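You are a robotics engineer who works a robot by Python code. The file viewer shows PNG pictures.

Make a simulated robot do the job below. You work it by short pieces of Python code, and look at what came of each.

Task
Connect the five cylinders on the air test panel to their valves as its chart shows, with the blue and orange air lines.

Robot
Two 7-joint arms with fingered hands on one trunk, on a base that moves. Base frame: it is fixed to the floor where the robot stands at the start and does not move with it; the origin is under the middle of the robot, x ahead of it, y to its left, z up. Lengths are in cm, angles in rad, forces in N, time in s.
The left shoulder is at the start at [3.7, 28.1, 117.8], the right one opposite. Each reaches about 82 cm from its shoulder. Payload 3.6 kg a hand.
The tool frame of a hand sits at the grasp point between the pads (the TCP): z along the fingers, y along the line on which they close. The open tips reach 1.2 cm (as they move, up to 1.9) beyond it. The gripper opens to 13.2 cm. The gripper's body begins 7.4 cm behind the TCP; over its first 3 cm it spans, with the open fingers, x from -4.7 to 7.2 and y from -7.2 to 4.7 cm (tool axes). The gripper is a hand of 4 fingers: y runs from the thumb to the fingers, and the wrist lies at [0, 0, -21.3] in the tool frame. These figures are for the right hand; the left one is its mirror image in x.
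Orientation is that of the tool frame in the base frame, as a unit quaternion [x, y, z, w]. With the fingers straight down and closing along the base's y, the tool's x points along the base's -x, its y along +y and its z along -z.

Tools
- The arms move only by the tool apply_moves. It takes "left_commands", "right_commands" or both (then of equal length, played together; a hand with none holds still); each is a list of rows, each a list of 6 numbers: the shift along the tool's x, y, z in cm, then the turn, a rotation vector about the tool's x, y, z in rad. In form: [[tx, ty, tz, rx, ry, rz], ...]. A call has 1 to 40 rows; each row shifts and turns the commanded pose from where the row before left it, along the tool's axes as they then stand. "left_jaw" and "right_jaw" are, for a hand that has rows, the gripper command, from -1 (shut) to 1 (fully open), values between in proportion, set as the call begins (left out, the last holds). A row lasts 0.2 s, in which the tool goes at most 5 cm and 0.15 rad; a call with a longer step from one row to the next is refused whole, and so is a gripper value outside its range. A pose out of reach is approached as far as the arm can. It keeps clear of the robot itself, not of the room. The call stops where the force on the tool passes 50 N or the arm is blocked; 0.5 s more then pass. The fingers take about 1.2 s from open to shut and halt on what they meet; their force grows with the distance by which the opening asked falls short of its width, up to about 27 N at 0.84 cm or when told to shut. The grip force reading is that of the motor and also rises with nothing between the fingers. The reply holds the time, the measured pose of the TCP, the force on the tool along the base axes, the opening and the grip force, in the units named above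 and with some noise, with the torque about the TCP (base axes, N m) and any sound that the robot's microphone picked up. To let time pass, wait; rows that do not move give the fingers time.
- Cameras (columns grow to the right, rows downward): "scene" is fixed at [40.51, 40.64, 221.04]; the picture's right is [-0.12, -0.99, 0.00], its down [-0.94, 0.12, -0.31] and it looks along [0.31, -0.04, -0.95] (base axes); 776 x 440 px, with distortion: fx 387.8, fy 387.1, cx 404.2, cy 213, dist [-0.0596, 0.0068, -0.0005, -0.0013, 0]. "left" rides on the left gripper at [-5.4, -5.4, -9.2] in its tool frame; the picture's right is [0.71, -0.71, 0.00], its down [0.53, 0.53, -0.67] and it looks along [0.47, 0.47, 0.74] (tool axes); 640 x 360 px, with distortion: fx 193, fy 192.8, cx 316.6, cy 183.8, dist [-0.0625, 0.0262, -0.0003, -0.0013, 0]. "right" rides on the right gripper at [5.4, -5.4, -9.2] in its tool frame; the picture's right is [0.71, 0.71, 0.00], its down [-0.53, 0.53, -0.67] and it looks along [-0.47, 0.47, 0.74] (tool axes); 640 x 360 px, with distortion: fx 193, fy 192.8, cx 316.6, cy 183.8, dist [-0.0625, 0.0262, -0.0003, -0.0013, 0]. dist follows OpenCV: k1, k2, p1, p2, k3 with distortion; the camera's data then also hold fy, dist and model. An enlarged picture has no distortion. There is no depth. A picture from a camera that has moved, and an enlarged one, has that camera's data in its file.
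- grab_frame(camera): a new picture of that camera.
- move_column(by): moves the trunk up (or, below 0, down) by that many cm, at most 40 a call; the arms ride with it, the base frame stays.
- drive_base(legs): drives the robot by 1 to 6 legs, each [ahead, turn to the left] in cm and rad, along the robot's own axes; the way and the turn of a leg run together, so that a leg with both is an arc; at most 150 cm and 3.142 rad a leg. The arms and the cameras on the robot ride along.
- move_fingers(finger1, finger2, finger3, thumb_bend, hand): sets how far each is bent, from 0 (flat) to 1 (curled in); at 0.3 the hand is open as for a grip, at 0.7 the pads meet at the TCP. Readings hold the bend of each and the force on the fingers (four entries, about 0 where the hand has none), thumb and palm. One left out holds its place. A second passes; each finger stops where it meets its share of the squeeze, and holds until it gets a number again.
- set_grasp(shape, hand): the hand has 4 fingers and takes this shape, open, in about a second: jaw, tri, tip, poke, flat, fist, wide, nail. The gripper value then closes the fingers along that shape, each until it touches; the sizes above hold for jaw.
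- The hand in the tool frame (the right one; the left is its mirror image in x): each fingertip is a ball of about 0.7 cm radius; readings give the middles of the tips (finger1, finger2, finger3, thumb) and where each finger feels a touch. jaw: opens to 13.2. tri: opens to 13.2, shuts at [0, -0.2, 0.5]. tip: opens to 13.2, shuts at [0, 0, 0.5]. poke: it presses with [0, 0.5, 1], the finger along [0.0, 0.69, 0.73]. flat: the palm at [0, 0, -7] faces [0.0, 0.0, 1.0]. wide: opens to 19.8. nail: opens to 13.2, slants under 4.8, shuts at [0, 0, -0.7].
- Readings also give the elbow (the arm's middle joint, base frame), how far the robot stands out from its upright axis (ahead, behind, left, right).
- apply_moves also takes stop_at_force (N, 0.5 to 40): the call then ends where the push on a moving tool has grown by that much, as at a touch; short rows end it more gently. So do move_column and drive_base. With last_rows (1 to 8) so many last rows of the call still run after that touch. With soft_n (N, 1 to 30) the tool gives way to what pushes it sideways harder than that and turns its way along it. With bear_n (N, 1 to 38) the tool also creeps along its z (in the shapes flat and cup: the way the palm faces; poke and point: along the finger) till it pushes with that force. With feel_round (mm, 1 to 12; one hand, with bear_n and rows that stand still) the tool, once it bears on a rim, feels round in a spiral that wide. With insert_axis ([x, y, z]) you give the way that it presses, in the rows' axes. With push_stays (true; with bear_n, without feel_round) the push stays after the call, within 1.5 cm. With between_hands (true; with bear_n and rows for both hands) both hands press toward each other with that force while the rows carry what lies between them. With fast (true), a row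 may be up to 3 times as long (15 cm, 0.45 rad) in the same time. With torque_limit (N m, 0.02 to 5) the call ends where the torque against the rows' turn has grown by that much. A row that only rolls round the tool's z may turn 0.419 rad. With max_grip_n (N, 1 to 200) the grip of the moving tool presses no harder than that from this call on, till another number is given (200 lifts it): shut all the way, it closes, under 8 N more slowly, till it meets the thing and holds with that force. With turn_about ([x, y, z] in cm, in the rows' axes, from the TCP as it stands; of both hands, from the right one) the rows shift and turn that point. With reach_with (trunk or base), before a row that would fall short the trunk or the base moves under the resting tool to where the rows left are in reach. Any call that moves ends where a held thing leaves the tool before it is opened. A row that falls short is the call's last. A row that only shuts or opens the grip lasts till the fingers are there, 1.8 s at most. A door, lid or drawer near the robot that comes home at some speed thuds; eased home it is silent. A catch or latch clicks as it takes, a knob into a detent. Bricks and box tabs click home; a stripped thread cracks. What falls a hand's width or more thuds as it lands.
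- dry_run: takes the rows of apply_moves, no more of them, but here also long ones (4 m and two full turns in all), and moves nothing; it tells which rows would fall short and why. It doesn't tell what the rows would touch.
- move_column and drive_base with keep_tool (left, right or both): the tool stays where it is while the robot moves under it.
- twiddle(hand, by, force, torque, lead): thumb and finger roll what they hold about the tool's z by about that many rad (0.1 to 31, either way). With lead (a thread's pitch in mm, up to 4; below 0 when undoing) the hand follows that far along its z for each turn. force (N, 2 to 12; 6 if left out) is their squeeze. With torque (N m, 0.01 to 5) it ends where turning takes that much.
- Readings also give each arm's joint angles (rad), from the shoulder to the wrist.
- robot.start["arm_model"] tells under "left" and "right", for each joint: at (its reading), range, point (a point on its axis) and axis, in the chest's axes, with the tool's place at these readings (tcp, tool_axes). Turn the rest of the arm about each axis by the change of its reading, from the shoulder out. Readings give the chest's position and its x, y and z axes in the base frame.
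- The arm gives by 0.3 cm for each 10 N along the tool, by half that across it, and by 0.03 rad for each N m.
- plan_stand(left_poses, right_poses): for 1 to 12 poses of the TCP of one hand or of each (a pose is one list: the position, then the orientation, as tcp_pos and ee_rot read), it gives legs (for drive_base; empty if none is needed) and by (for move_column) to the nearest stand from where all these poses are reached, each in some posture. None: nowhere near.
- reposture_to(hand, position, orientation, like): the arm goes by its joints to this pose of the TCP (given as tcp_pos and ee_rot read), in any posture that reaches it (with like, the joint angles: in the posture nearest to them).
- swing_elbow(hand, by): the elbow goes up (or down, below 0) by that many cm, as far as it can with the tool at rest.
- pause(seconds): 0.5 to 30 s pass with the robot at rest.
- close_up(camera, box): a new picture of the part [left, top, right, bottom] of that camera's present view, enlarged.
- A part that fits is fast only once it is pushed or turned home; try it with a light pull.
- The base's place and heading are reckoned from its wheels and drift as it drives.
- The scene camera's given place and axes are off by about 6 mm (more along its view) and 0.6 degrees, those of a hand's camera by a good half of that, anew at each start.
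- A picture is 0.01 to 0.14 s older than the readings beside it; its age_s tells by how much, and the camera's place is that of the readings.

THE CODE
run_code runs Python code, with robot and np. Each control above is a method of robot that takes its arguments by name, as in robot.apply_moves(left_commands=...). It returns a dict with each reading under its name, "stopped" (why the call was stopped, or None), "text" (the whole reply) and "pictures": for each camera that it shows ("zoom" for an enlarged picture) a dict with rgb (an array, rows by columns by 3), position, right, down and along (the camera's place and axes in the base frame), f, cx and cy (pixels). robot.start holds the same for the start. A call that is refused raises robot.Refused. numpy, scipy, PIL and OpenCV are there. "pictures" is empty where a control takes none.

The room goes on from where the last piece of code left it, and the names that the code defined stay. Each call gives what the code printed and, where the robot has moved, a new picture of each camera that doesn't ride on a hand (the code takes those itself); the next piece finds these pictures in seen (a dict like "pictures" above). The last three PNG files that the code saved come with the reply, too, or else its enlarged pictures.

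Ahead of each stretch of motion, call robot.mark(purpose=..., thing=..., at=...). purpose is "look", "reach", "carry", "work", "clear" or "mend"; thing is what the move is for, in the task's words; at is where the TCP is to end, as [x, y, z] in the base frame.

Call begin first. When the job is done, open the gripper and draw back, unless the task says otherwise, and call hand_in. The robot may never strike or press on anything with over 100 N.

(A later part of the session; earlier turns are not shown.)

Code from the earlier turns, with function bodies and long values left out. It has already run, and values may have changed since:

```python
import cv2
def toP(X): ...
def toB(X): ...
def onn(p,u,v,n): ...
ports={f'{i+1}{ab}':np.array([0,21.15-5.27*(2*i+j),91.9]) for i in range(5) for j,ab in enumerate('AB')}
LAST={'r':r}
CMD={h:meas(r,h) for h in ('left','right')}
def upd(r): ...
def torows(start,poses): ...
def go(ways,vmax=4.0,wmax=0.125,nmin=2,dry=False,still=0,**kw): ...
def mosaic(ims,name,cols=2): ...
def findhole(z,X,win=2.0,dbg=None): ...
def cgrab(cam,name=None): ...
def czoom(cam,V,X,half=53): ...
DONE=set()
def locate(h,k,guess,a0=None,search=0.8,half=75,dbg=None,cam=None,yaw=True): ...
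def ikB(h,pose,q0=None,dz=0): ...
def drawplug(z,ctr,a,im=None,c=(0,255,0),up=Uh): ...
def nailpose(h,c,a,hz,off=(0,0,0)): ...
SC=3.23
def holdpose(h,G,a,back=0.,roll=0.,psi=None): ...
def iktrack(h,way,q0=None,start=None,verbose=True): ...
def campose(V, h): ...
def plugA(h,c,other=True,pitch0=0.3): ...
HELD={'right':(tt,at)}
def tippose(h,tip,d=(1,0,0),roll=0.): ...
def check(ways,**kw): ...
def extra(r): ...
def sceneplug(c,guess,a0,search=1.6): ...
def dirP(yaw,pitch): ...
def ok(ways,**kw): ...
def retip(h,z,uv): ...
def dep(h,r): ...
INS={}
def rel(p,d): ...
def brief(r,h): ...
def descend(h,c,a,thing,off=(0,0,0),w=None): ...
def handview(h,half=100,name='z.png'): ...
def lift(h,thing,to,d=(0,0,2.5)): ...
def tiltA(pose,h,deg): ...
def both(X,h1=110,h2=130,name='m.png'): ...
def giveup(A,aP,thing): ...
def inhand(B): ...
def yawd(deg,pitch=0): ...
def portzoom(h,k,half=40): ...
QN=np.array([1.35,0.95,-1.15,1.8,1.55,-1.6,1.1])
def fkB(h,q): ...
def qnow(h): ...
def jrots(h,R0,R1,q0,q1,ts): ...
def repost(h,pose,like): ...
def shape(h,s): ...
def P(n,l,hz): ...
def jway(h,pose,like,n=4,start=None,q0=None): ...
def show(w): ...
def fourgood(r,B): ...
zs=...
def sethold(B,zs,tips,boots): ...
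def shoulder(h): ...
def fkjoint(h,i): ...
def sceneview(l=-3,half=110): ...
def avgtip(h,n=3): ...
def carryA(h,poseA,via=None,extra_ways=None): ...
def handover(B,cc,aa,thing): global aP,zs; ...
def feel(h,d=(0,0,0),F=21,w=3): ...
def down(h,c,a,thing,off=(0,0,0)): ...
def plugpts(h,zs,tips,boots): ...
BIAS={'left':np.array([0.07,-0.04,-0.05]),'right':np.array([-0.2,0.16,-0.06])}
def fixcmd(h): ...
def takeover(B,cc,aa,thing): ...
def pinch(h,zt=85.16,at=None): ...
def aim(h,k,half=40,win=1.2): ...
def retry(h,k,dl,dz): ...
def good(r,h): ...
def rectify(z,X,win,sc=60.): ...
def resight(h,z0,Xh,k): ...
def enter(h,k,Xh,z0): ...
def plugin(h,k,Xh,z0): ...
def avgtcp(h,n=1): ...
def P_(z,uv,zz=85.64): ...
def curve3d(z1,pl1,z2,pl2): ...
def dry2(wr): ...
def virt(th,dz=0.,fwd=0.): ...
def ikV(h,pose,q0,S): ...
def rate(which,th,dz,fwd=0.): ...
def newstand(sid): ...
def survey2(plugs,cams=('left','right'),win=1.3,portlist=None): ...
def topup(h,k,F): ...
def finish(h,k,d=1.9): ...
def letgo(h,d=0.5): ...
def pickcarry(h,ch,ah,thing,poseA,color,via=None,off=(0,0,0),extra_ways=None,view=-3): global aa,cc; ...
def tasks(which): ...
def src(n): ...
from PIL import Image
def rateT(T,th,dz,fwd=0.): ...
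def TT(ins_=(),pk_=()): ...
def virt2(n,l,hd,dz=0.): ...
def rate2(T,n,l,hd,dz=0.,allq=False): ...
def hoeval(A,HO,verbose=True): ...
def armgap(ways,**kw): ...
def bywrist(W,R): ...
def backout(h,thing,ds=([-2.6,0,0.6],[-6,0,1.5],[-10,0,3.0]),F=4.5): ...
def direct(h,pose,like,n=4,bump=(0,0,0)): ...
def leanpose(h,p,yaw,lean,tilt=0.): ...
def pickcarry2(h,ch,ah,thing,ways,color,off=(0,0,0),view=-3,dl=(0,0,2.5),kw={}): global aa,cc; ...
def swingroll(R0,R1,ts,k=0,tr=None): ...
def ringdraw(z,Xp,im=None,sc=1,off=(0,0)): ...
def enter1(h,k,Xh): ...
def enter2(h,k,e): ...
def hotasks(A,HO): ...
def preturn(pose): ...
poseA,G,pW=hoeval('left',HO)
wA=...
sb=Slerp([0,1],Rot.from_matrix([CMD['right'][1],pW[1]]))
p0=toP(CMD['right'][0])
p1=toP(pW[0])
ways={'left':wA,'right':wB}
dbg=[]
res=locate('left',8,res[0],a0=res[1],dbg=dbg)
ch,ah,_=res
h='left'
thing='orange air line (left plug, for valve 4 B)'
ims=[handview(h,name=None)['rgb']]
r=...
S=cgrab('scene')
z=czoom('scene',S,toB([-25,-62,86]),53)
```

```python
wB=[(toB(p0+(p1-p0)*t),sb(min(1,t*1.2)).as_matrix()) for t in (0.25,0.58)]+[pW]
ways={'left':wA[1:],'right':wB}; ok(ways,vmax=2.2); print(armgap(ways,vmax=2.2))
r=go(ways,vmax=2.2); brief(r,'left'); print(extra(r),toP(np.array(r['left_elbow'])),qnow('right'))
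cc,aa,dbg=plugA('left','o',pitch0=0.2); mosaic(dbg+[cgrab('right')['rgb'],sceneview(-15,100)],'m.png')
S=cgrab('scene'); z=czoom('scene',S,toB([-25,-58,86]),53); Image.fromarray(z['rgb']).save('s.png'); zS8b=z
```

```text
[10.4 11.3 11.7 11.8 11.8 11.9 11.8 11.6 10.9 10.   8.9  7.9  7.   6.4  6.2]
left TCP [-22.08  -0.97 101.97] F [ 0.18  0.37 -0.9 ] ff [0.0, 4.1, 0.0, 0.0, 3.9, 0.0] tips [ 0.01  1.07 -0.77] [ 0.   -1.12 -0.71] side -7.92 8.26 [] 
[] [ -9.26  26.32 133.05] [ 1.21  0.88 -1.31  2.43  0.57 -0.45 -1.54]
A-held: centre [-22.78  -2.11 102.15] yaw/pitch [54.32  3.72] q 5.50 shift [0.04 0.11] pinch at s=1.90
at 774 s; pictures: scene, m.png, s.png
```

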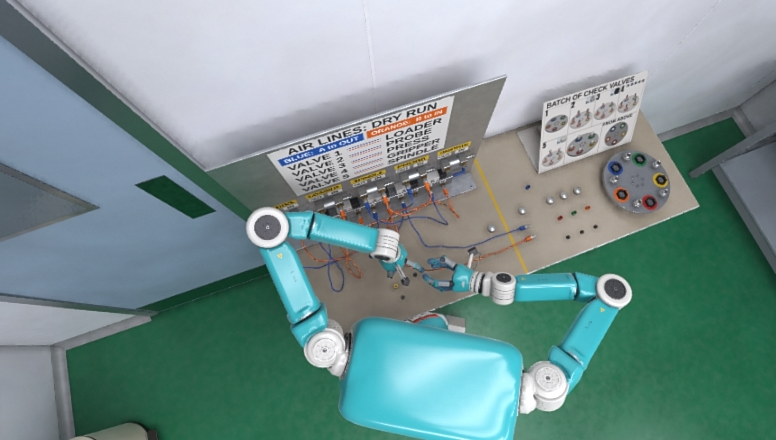

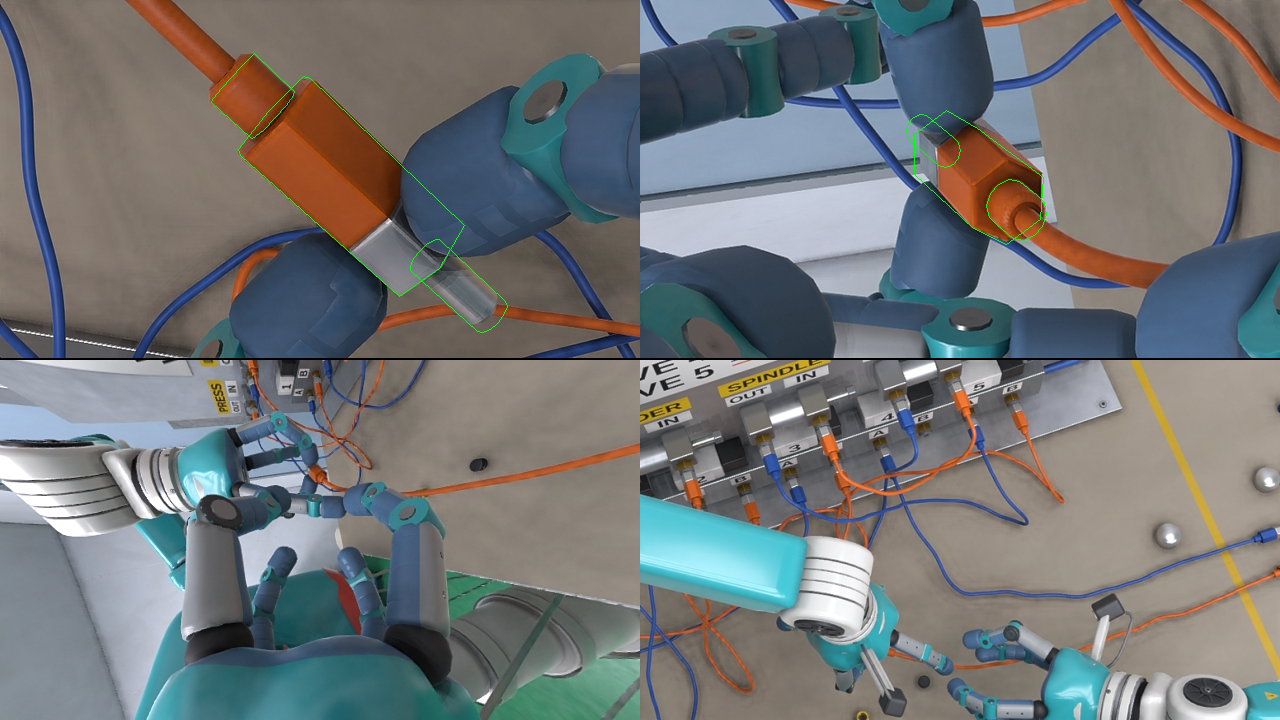

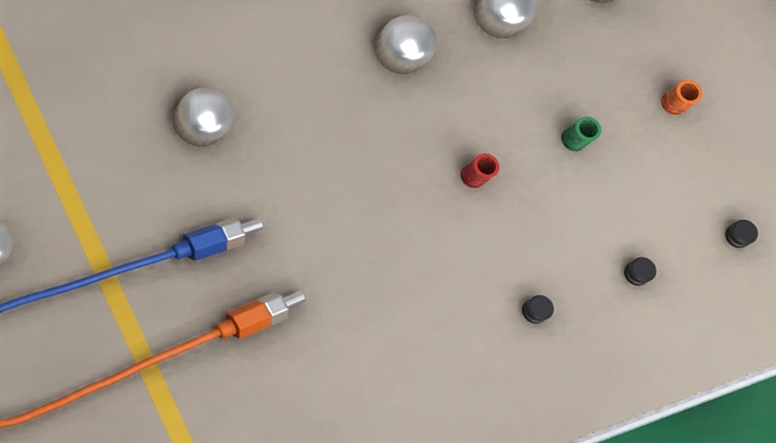

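```python
print(handover('right',cc,aa,'orange air line (plug for valve 4 B)')); r=LAST['r']; print(qnow('right'),toP(np.array(r['left_elbow'])),toP(np.array(r['right_elbow'])))
```

```text
pre-grasp error [ 0.19 -0.08 -0.07]
right TCP [-23.45  -2.78 102.36] F [-0.06 -0.29  1.  ] ff [0.1, 0.1, 0.1, 0.0, 0.0, 0.0] tips [-0.02  2.12  0.35] [-0.03 -2.09  0.39] side 1.87 -2.02 [] 
left TCP [-22.08  -0.97 101.97] F [-0.08  1.04 -0.9 ] ff [0.1, 4.2, 0.0, 0.0, 3.8, 0.0] tips [ 0.01  1.07 -0.77] [ 0.   -1.12 -0.71] side -7.92 8.26 [] 
right TCP [-23.41  -2.77 102.37] F [ 0.5  -0.52  1.2 ] ff [11.1, 10.1, 9.5, 0.0, 11.7, 0.0] tips [0.02 1.   0.53] [-0.06 -1.2   0.52] side 1.25 -1.01 [] 
left TCP [-22.1   -0.96 101.93] F [-0.5  -0.41 -1.7 ] ff [0.0, 3.4, 0.0, 0.1, 4.6, 0.0] tips [ 0.01  1.07 -0.77] [ 0.   -1.12 -0.71] side -7.92 8.26 [] 
[[1.25, -0.03, 0.5], [0.02, 1.0, 0.53], [-1.01, 0.06, 0.43], [-0.06, -1.2, 0.52]]
right TCP [-23.44  -2.76 102.34] F [ 0.27 -0.16  0.5 ] ff [11.6, 10.7, 9.8, 0.1, 10.8, 0.0] tips [0.02 1.   0.53] [-0.06 -1.2   0.52] side 1.19 -1.01 [] 
left TCP [-19.6    2.23 108.89] F [ 0.26  0.25 -0.4 ] ff [0.0, 0.0, 0.0, 0.0, 0.1, 0.1] tips [-0.01  1.9  -0.67] [-0.03 -2.02 -0.7 ] side -9.67 9.27 [] 
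True
[ 1.17  0.55 -1.34  2.17  0.47 -0.47 -1.57] [-11.62  32.52 135.26] [-46.26 -45.83 109.39]
at 780 s; pictures: scene, m.png
```

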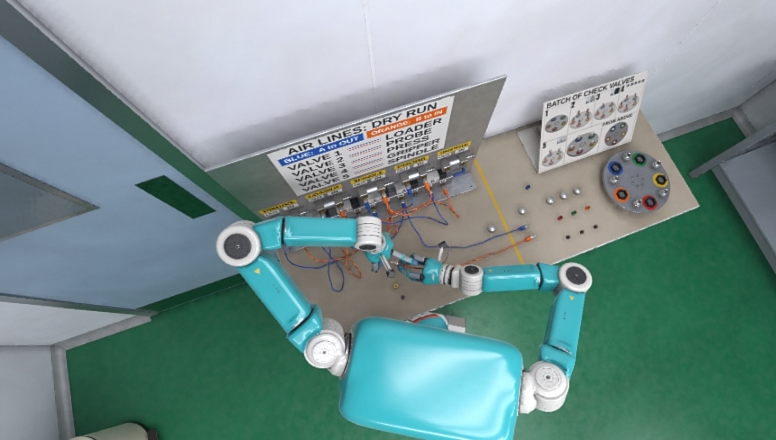

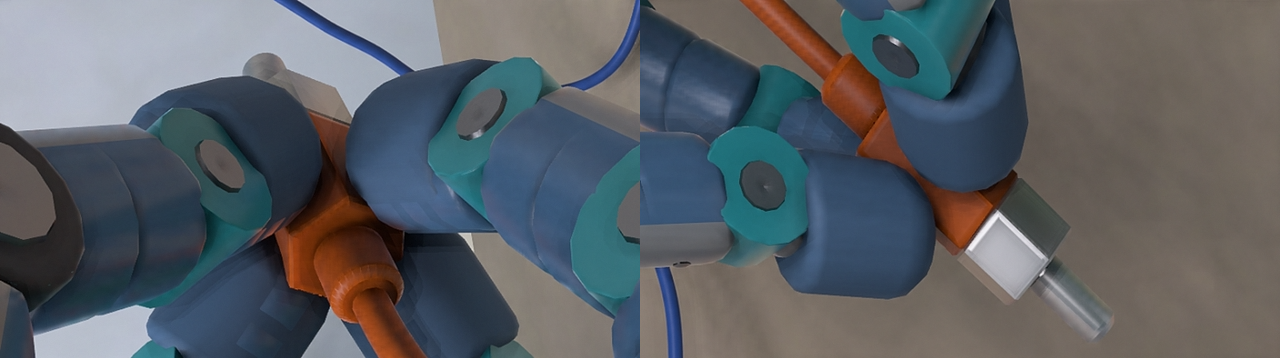

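```python
h='right'; k='4B'
ims=sethold(h,zs,[(265,75),(460,329)],[(371,297),(196,68)])
wr=[tippose(h,[-18,-8,100.5],yawd(44,-1)),tippose(h,[-15.5,-15,97.5],yawd(24,0)),tippose(h,[-13.5,-18,95],yawd(10,0))]
wi=[tippose(h,[-8,-18,93.8],yawd(5,0)),tippose(h,ports[k]+[-2,0,0]),tippose(h,ports[k]+[2.5,0,0])]
print(check({h:wr+wi},vmax=2.6)); iktrack(h,wr+wi)
ok({h:wr+wi},vmax=2.6)
robot.mark(purpose='carry',thing='orange air line to valve 4 B',at=[float(x) for x in tippose(h,ports[k]+[1.3,0,0])[0]])
r=go({h:wr},vmax=2.6); brief(r,h); print(extra(r),qnow(h),toP(np.array(r['right_elbow'])))
zR=czoom('right',cgrab('right'),toB([-6,-14,93]),130); zS=czoom('scene',cgrab('scene'),toB([-8,-15,94]),53)
Image.fromarray(zR['rgb']).save('z.png'); Image.fromarray(zS['rgb']).save('s.png'); mosaic(ims,'m.png')
```

```text
tip [-21.21   0.38 101.93] yaw/pitch [55.13 -2.35] tool tip [-0.62 -0.69  3.77] a [-0.2  -0.19  0.96] shift [0.05 0.25 0.05] res 1.2
every row is in reach
right err 0.00 min|q6| 0.46 [ 1.02  0.69 -1.26  2.17  0.37 -0.46 -1.55] elbow [-51.5  -48.84 107.11]
right err 0.01 min|q6| 0.56 [ 0.73  0.63 -1.11  2.18  0.06 -0.72 -1.46] elbow [-56.3  -46.63  99.79]
right err 0.00 min|q6| 0.78 [ 0.59  0.49 -1.06  2.11 -0.18 -0.9  -1.41] elbow [-57.11 -42.49  95.4 ]
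right err 0.00 min|q6| 0.89 [ 0.65  0.33 -1.04  1.89 -0.24 -0.89 -1.37] elbow [-53.33 -39.05  94.89]
right err 0.00 min|q6| 0.87 [ 0.71  0.11 -1.03  1.57 -0.36 -0.87 -1.3 ] elbow [-48.89 -33.36  94.98]
right err 0.00 min|q6| 0.77 [ 0.81  0.03 -1.    1.35 -0.35 -0.77 -1.27] elbow [-45.84 -31.63  96.96]
right TCP [-17.37 -18.55  95.13] F [ 0.27 -0.67 -0.2 ] ff [10.8, 10.5, 9.9, 0.0, 10.7, 0.1] tips [0.02 1.   0.53] [-0.06 -1.2   0.52] side 1.19 -1.01 [] 
[] [ 0.59  0.48 -1.05  2.12 -0.18 -0.91 -1.42] [-57.52 -42.32  95.23]
at 782 s; pictures: scene, z.png, s.png, m.png
```

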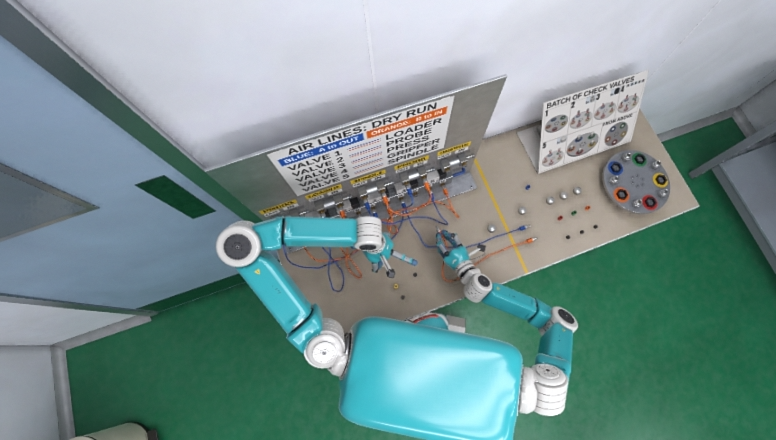

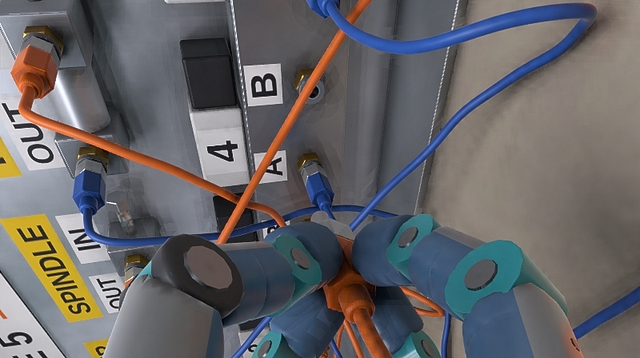

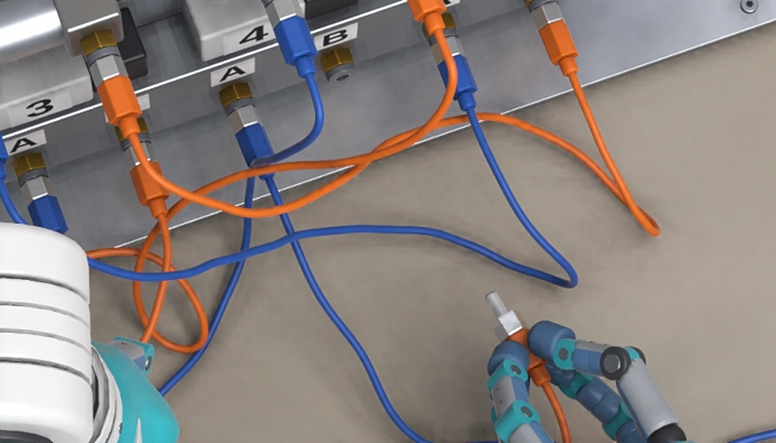

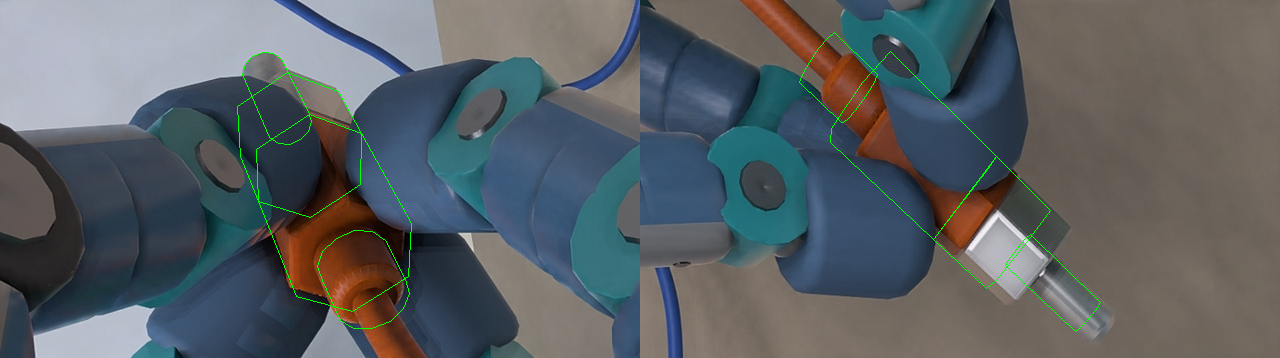

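```python
print('line5'); curve3d(zR,[(222,240),(250,190),(280,135),(310,85),(340,35),(362,3)],zS,[(135,140),(170,190),(230,210),(290,208),(340,183),(385,147),(430,125),(480,117),(540,132),(600,170)])
print('probe in'); curve3d(zR,[(30,125),(100,145),(170,172),(240,200),(278,218)],zS,[(440,35),(452,80),(440,115),(400,145),(350,162),(280,167),(220,182),(175,210)])
print('line9'); curve3d(zR,[(357,222),(400,178),(450,125),(510,75),(575,35)],zS,[(215,265),(290,238),(350,230),(420,232),(480,252),(540,275),(570,284)])
print('probe out'); curve3d(zR,[(95,235),(140,243),(215,235),(290,215),(330,208)],zS,[(308,75),(320,110),(305,143),(270,160),(252,180),(246,230),(232,280)])
```

```text
line5
(222, 240) [ -6.96 -12.16  98.25] res 0.01 idx 84
(250, 190) [ -5.97 -14.2   96.51] res 0.02 idx 99
(280, 135) [ -4.84 -16.2   94.7 ] res 0.00 idx 113
(310, 85) [ -4.15 -18.12  93.08] res 0.03 idx 126
(340, 35) [ -3.79 -19.96  91.62] res 0.01 idx 138
(362, 3) [ -3.71 -21.14  90.7 ] res 0.02 idx 146
probe in
(30, 125) [ -5.97 -18.25 104.33] res 0.01 idx 26
(100, 145) [ -6.58 -17.54 102.08] res 0.00 idx 46
(170, 172) [ -6.53 -15.97  99.81] res 0.00 idx 70
(240, 200) [ -5.56 -13.35  97.03] res 0.01 idx 106
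(278, 218) [ -4.18 -10.77  95.02] res 0.01 idx 140
line9
(357, 222) [ -6.84 -11.97  91.2 ] res 0.01 idx 58
(400, 178) [ -6.77 -14.35  89.08] res 0.00 idx 82
(450, 125) [ -7.39 -17.31  87.33] res 0.00 idx 114
(510, 75) [ -9.83 -20.5   86.78] res 0.00 idx 158
(575, 35) [-10.55 -22.02  85.23] res 0.00 idx 176
probe out
(95, 235) [ -5.33 -12.25 104.17] res 0.01 idx 34
(140, 243) [ -5.65 -11.63 102.26] res 0.01 idx 57
(215, 235) [ -4.8  -10.74  98.62] res 0.01 idx 83
(290, 215) [ -3.64 -10.46  94.24] res 0.01 idx 98
(330, 208) [ -3.17 -10.19  91.69] res 0.01 idx 109
at 782 s; pictures: none, as the robot has not moved
```

```python
zz=portzoom(h,k,30); d=[]; Xq,s,rad=findhole(zz,toB(ports[k]),win=0.8,dbg=d); print(toP(Xq)-ports[k],s)
wi=[tippose(h,[-9,-16,92.9],yawd(4,0)),tippose(h,[-5,-15.5,91.9],yawd(1,0)),tippose(h,ports[k]+[-2,0,0])]
ok({h:wi+[tippose(h,ports[k]+[2.5,0,0])]},vmax=1.6)
r=go({h:wi},vmax=1.6); brief(r,h); print(extra(r),qnow(h),toP(np.array(r['right_elbow'])))
Xh,Tp,z,im,d=aim(h,k); print(Xh-ports[k],Tp)
mosaic([z['rgb'],im,cgrab(h)['rgb'],sceneview(-15,60)],'m.png')
```

```text
[-0.    0.07 -0.15] 0.23667553067207336
right TCP [ -5.78 -15.6   92.13] F [0.41 0.01 0.7 ] ff [10.8, 10.7, 10.0, 0.0, 10.7, 0.1] tips [0.02 1.   0.53] [-0.06 -1.2   0.52] side 1.19 -1.01 [] 
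[] [ 0.7   0.11 -1.02  1.58 -0.36 -0.86 -1.32] [-49.09 -33.13  95.03]
hole - nominal [-0.   -0.11 -0.15] sd [0. 0. 0.] score 0.61 tip - hole [-1.82 -0.    0.06] model tip px [354. 225.]
[-0.   -0.11 -0.15] [ -1.82 -15.9   91.96]
at 785 s; pictures: scene, m.png
```

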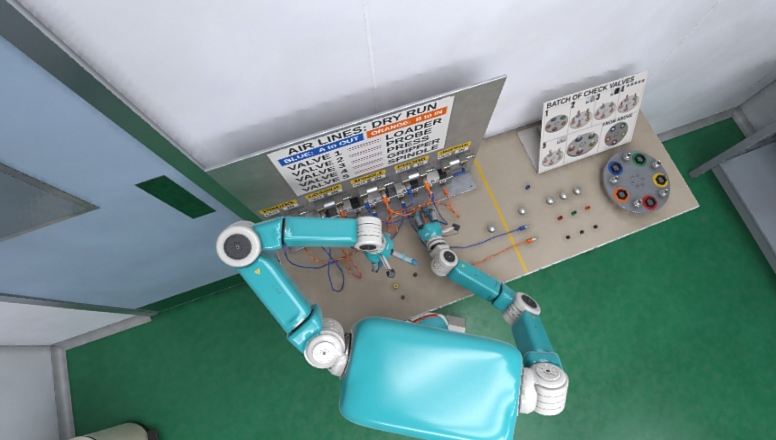

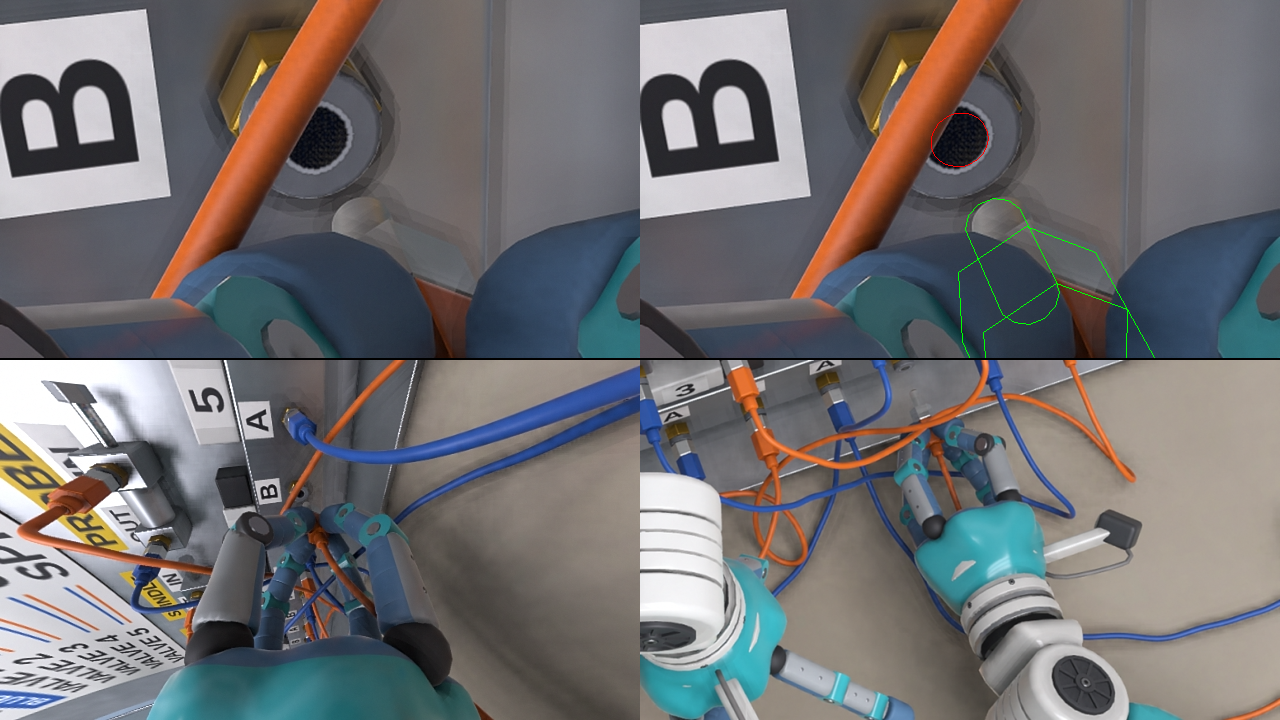

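```python
Xh=toP(onn(z,317,136,0)); print(Xh-ports[k]); retip(h,z,(361,226))
z0=z; T=enter1(h,k,Xh)
d,s,tip,z1=resight(h,z0,Xh,k); print(d,s,tip,Xh)
im=ringdraw(z1,Xh); p,R=campose(z1,h); tt,at=HELD[h]; im=drawplug(z1,p+R@(tt-at*SC),R@at,im=im)
Image.fromarray(cv2.resize(np.clip(np.hstack([z1['rgb'][:,140:520],im[:,140:520]]).astype(float)*1.3,0,255).astype(np.uint8),None,fx=2,fy=2,interpolation=cv2.INTER_CUBIC)).save('m.png')
```

```text
[-0.   -0.16 -0.12]
tip moved by [-0.02  0.01 -0.06]
tip-mouth [-0.78  0.05  0.04] F [ 0.25 -0.26  0.3 ] stop None []
[0.   0.13 0.12] 0.6506245732307434 [ -0.88 -15.87  92.07] [ -0.   -15.95  91.93]
at 786 s; pictures: scene, m.png
```

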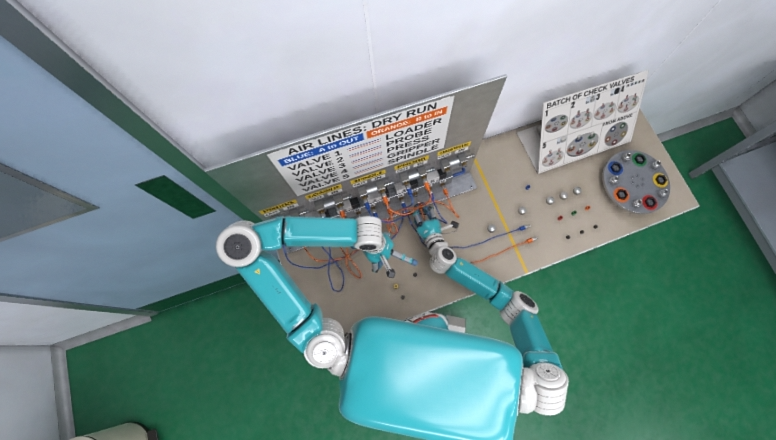

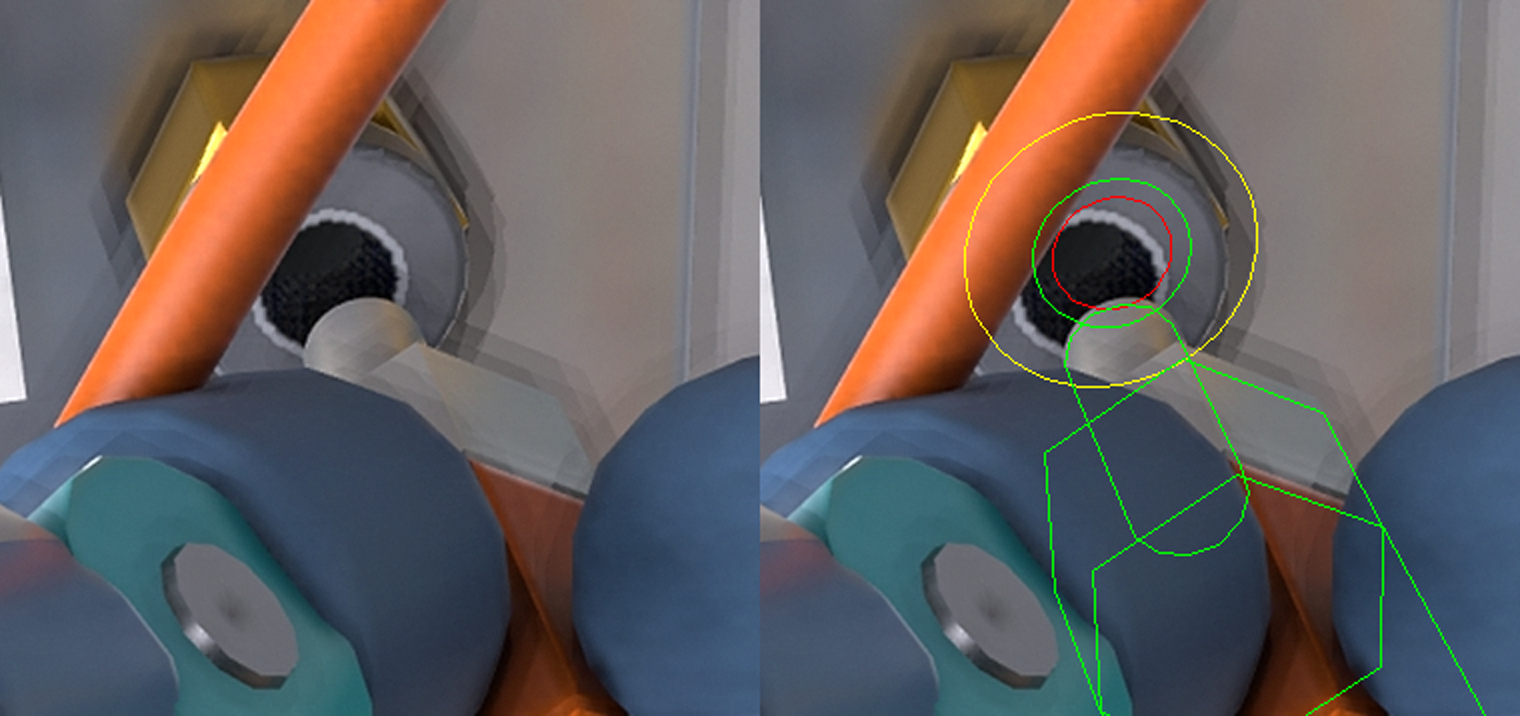

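```python
X1=toP(onn(z1,305,143.5,0)); print(X1-Xh); tip=retip(h,z1,(321.5,178)); e=tip-(X1+BIAS[h]); print(e)
INS['X']=X1+BIAS[h]
T=enter2(h,k,e); ims=[portzoom(h,k,30)['rgb']]; done=False
if T[0]>0.42: done=finish(h,k,d=1.55); ims.append(portzoom(h,k)['rgb'])
mosaic(ims+[cgrab(h)['rgb'],sceneview(-15,60)],'m.png')
```

```text
[0.   0.17 0.12]
tip moved by [-0.   -0.   -0.01]
[-0.8  -0.16 -0.01]
tip-mouth [-0.11  0.07 -0.32] F [-3.14  0.16  0.  ] stop stopped in row 5 (right hand): the force on the tool changed by as much as was asked; the commanded pose now lies on the row's line, as far along as the tool got []
at 787 s; pictures: scene, m.png
```

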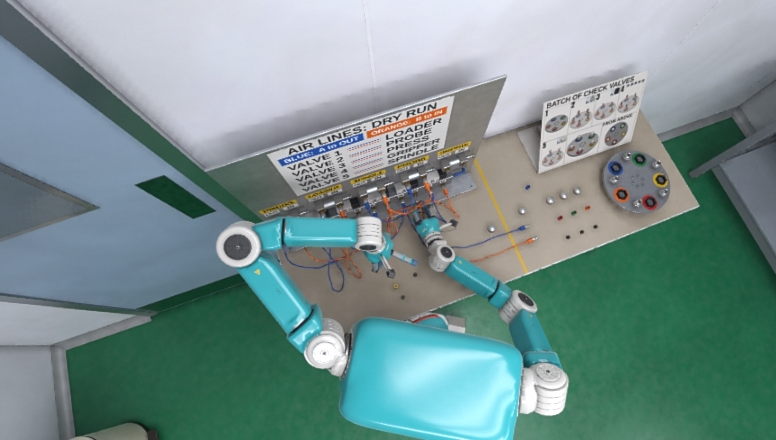

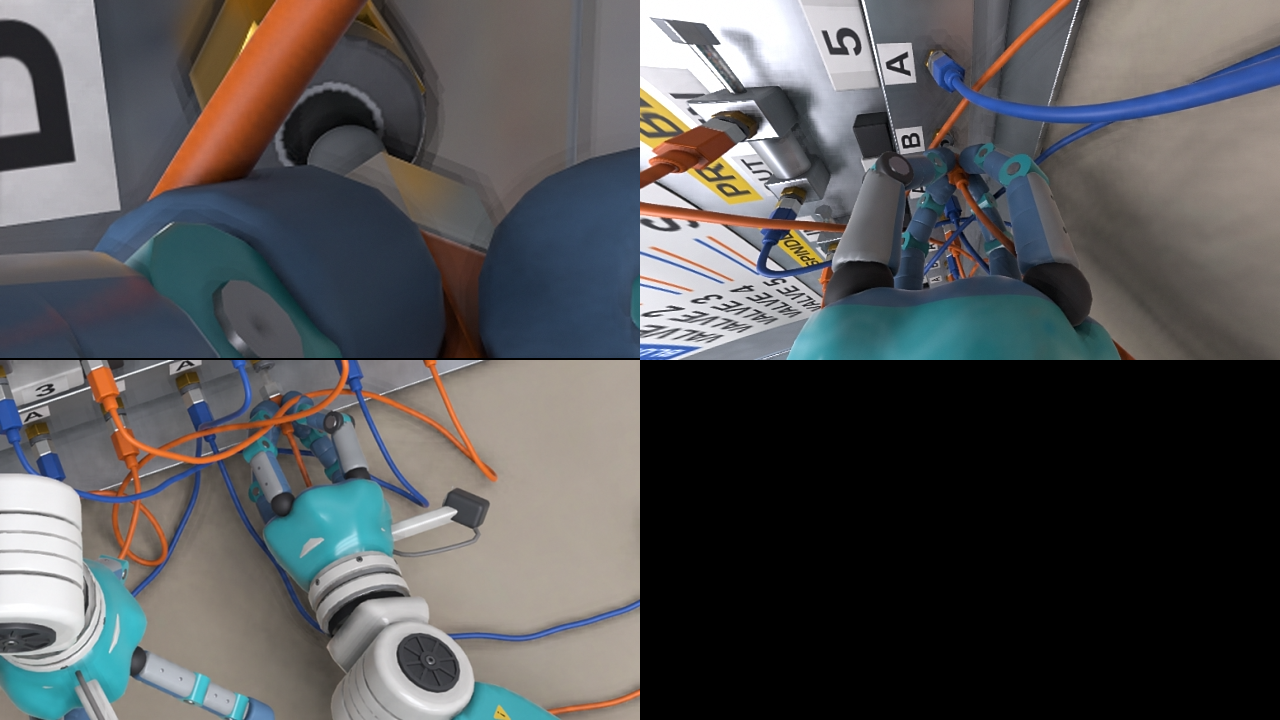

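```python
z2=portzoom(h,k,30)
Image.fromarray(cv2.resize(np.clip(z2['rgb'][40:240,220:460].astype(float)*1.6,0,255).astype(np.uint8),None,fx=4,fy=4,interpolation=cv2.INTER_CUBIC)).save('m.png')
Hh=toP(onn(z2,332,133,0))
for nn in (0,-0.1,-0.2): print(nn,toP(onn(z2,347,165,nn))-Hh)
print(avgtip(h,3)-Hh, Hh-ports[k])
```

```text
0 [-0.    0.29 -0.1 ]
-0.1 [-0.1   0.23 -0.08]
-0.2 [-0.2   0.17 -0.06]
[-0.21  0.04 -0.04] [ 0.    0.06 -0.23]
at 787 s; pictures: m.png
```

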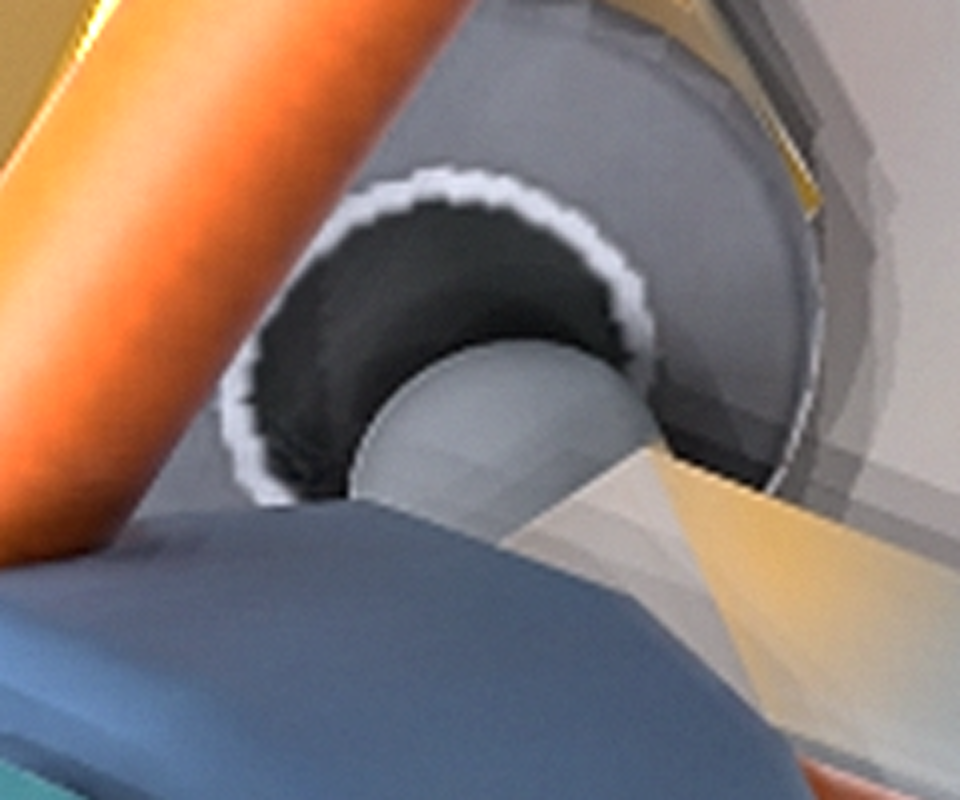

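```python
INS['X']=Hh+BIAS[h]
done,ims=retry(h,k,-0.2,0.09); print(done); mosaic(ims+[cgrab(h)['rgb'],sceneview(-15,60)],'m.png')
```

```text
tip-mouth [-0.17 -0.06  0.19] F [-0.64  0.34  0.8 ] stop None []
tip-mouth [ 0.58 -0.16  0.17] F [-8.25 -0.8   0.7 ] stop None []
tip-mouth [ 1.35 -0.06  0.21] F [-27.15  -2.18  -0.2 ] stop None ['heard: snap']
tip-mouth [0.87 0.01 0.19] F [9.6  0.41 0.2 ] stop None []
NOT DONE ['1A', '1B', '2A', '2B', '3A', '3B', '4A', '5A', '5B', 'LOADER_IN', 'LOADER_OUT', 'PRESS_IN', 'PRESS_OUT', 'PROBE_IN', 'PROBE_OUT', 'SPINDLE_IN', 'SPINDLE_OUT']
False
at 792 s; pictures: scene, m.png
```

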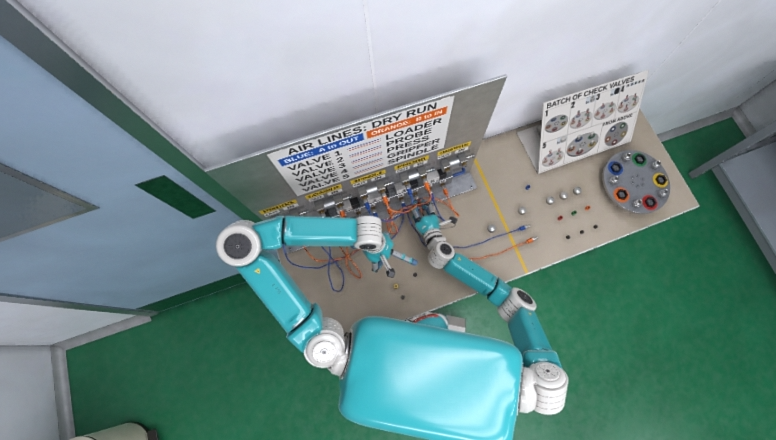

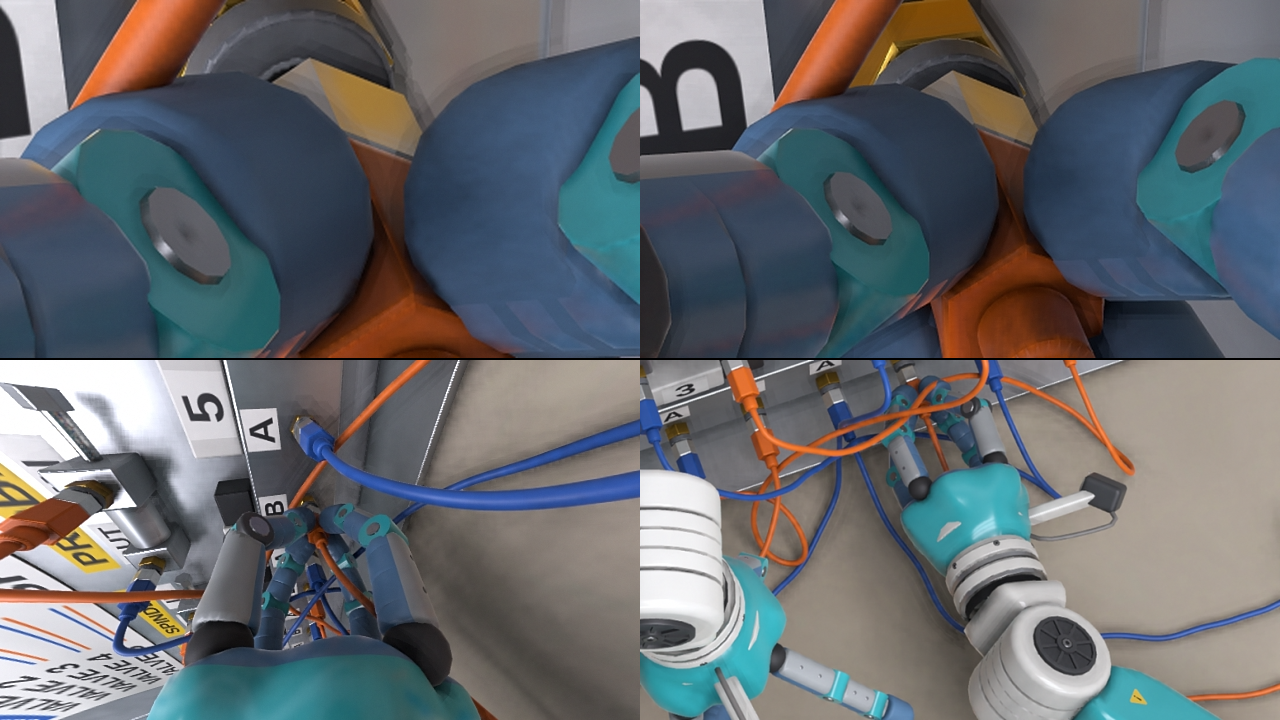

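```python
r=backout('right','orange air line in valve 4 B',ds=([-2.6,0,0.6],[-6,-0.3,1.7],[-10,-1,3.8]))
V=cgrab('right'); z=czoom('right',V,toB(ports['4B']+[-1,0,0]),60)
S=cgrab('scene'); zS=czoom('scene',S,toB([-4,-15,92]),53)
mosaic([V['rgb'],z['rgb'],cv2.resize(zS['rgb'],(640,360)),sceneview(-35,100)],'m.png')
```

```text
right TCP [ -3.04 -15.54  92.18] F [-0.61 -0.48 -0.9 ] ff [0.0, 0.1, 0.0, 0.0, 0.1, 0.0] tips [0.03 2.62 0.57] [ 0.02 -2.58  0.6 ] side 2.66 -2.55 [] 
right TCP [-13.01 -16.55  96.01] F [ 0.6  -0.54  0.6 ] ff [0.0, 0.1, 0.0, 0.1, 0.0, 0.0] tips [0.03 2.62 0.57] [-0.07 -2.64  0.63] side 2.63 -2.55 [] 
[]
at 798 s; pictures: scene, m.png
```

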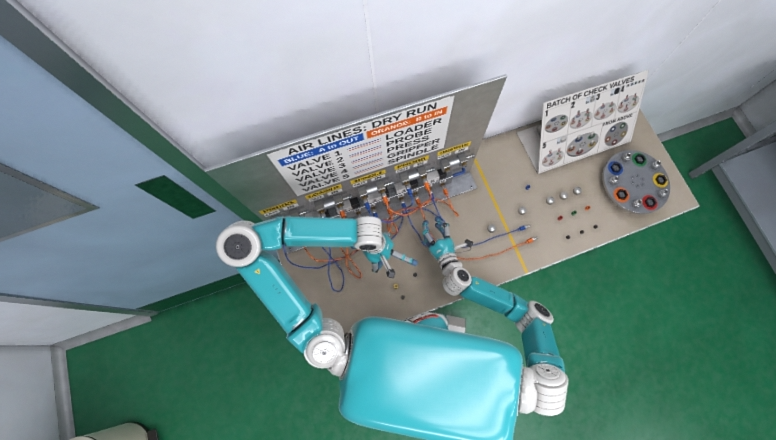

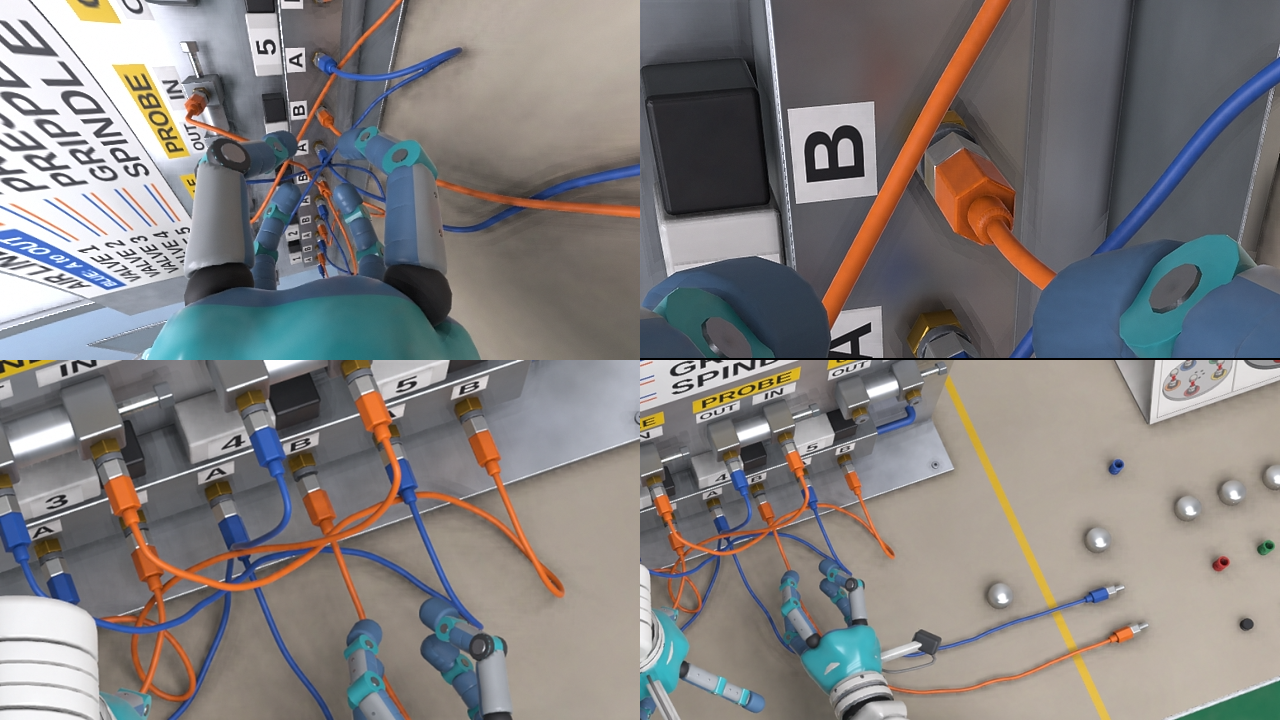

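```python
DONE.add('4B'); fixcmd('right')
def drylong(ways):
    rows={h:torows(CMD[h],w) for h,w in ways.items()}
    return robot.dry_run(**{h+'_commands':rows[h] for h in rows})['text'].split('\n')[0]
cR8,aR8,ims=sceneplug('o',[-26.9,-50.9,85.64],[0,-1,0]); cR7,aR7,ims2=sceneplug('b',[-21.9,-50.3,85.64],[0,-1,0])
hovR=nailpose('right',cR8,aR8,5.0)
for HO in (dict(l=-36,n=-22,z=104,ang=60),dict(l=-36,n=-22,z=105,ang=50),dict(l=-33,n=-22,z=105,ang=55)): hoeval('right',HO)
HO=dict(l=-36,n=-22,z=105,ang=55); poseA,G,pW=hoeval('right',HO); pG=holdpose('left',G,dirP(-55,2),0)
QWL=np.array([1.6,0.6,-1.7,2.0,0.0,-0.9,-0.5])
wl=jway('left',pW,QWL,n=4); print([toP(x[0]).round(1) for x in wl])
wr=jway('right',hovR,QN,n=4); print([toP(x[0]).round(1) for x in wr])
for k in ('GRIPPER_IN','GRIPPER_OUT'):
  for roll in (0,-0.5,0.5):
    wi=[pG,tippose('left',ports[k]+[-10,-1,1.5],yawd(-25,0),roll),tippose('left',ports[k]+[-2,0,0],roll=roll),tippose('left',ports[k]+[2.5,0,0],roll=roll)]
    print(k,roll,toP(wi[-1][0]-wi[-1][1]@[0,0,21.3]).round(1),drylong({'left':wl+wi,'right':wr+[hovR]*4}))
    q=ikB('left',pW,q0=QWL)[0]; q=iktrack('left',wi,q0=q,start=pW,verbose=False); print('   ',q)
```

```text
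right cmd offset [ 0.17 -0.07  0.21]
scene fit [-27.86 -49.53  85.64] [ 0.05 -1.    0.  ] 0.96
scene fit [-22.66 -48.93  85.64] [-0.03 -1.    0.  ] 0.86
{'l': -36, 'n': -22, 'z': 104, 'ang': 60}  A e0.0 q2 0.82 q4 1.49 q6 -1.47| Aup e0.0 q2 0.80 q4 1.24 q6 -1.62| W e0.0 q2 0.30 q4 2.18 q6 -1.49| G e0.0 q2 0.24 q4 1.82 q6 -1.33| elbowB [-14.   4. 118.]
{'l': -36, 'n': -22, 'z': 105, 'ang': 50}  A e0.0 q2 0.81 q4 1.46 q6 -1.49| Aup e0.0 q2 0.76 q4 1.18 q6 -1.68| W e0.0 q2 0.12 q4 2.05 q6 -1.49| G e0.0 q2 0.14 q4 1.74 q6 -1.45| elbowB [-17.  -0. 124.]
{'l': -33, 'n': -22, 'z': 105, 'ang': 55}  A e0.0 q2 0.78 q4 1.52 q6 -1.47| Aup e0.0 q2 0.75 q4 1.26 q6 -1.69| W e0.0 q2 0.27 q4 2.24 q6 -1.64| G e0.0 q2 0.26 q4 1.92 q6 -1.47| elbowB [-14.   3. 121.]
{'l': -36, 'n': -22, 'z': 105, 'ang': 55}  A e0.0 q2 0.82 q4 1.47 q6 -1.51| Aup e0.0 q2 0.78 q4 1.20 q6 -1.64| W e0.0 q2 0.24 q4 2.13 q6 -1.61| G e0.0 q2 0.20 q4 1.79 q6 -1.38| elbowB [-16.   1. 123.]
[array([-16.1,  -3.2, 107. ]), array([-15.4, -11.1, 106.7]), array([-19.4, -19.9, 107.5]), array([-28.3, -27. , 108.8])]
[array([-13.9, -24.1,  86.6]), array([-17.6, -34.6,  82.4]), array([-22.9, -44.4,  83.9]), array([-27.8, -50.8,  90. ])]
GRIPPER_IN 0 [-21.8 -33.  110.2] left hand would fall short: row 7, 8 (row 7: the arm would meet the robot's body; short by 4.2 cm and 0.227 rad; no clear posture reaches the last pose from here; it does with the base 10.0 cm ahead and 0.0 to the left; it does with the tool turned by [-0.07, -0.017, -0.262] rad about the base axes; with reach_with the robot looks for a place from which the rows are in reach)
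    [ 1.7  -0.22 -1.76  0.52  0.66 -1.48 -0.51]
GRIPPER_IN -0.5 [-21.8 -30.2 109.6] left hand would fall short: row 7 (row 7: the arm would meet the robot's body; short by 0.7 cm and 0.035 rad; another posture of the arm reaches the last pose; with reach_with the robot looks for a place from which the rows are in reach)
    [ 1.64 -0.04 -1.61  0.86  0.41 -1.54  0.02]
GRIPPER_IN 0.5 [-21.8 -35.7 109.4] left hand would fall short: row 6, 7, 8 (row 6: the arm would meet the robot's body; short by 1.4 cm and 0.087 rad; no clear posture reaches the last pose from here; it does with the base 10.0 cm ahead and 0.0 to the left and the trunk moved by -30.0; it does with the tool turned by [-0.052, -0.175, -0.489] rad about the base axes; with reach_with the robot looks for a place from which the rows are in reach)
    [ 1.66 -0.38 -1.78  0.19  0.66 -1.43 -1.09]
GRIPPER_OUT 0 [-21.8 -27.  110.2] every row is in reach
    [ 1.74  0.09 -1.77  1.13  0.66 -1.7  -0.3 ]
GRIPPER_OUT -0.5 [-21.8 -24.2 109.6] every row is in reach
    [ 1.62  0.19 -1.63  1.3   0.4  -1.72  0.12]
GRIPPER_OUT 0.5 [-21.8 -29.7 109.4] left hand would fall short: row 7 (row 7: the arm would meet the robot's body; short by 2.5 cm and 0.14 rad; another posture of the arm reaches the last pose; with reach_with the robot looks for a place from which the rows are in reach)
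    [ 1.8  -0.05 -1.92  0.91  0.86 -1.68 -0.78]
at 798 s; pictures: scene, 2057_zoom.png, 2059_zoom.png
```

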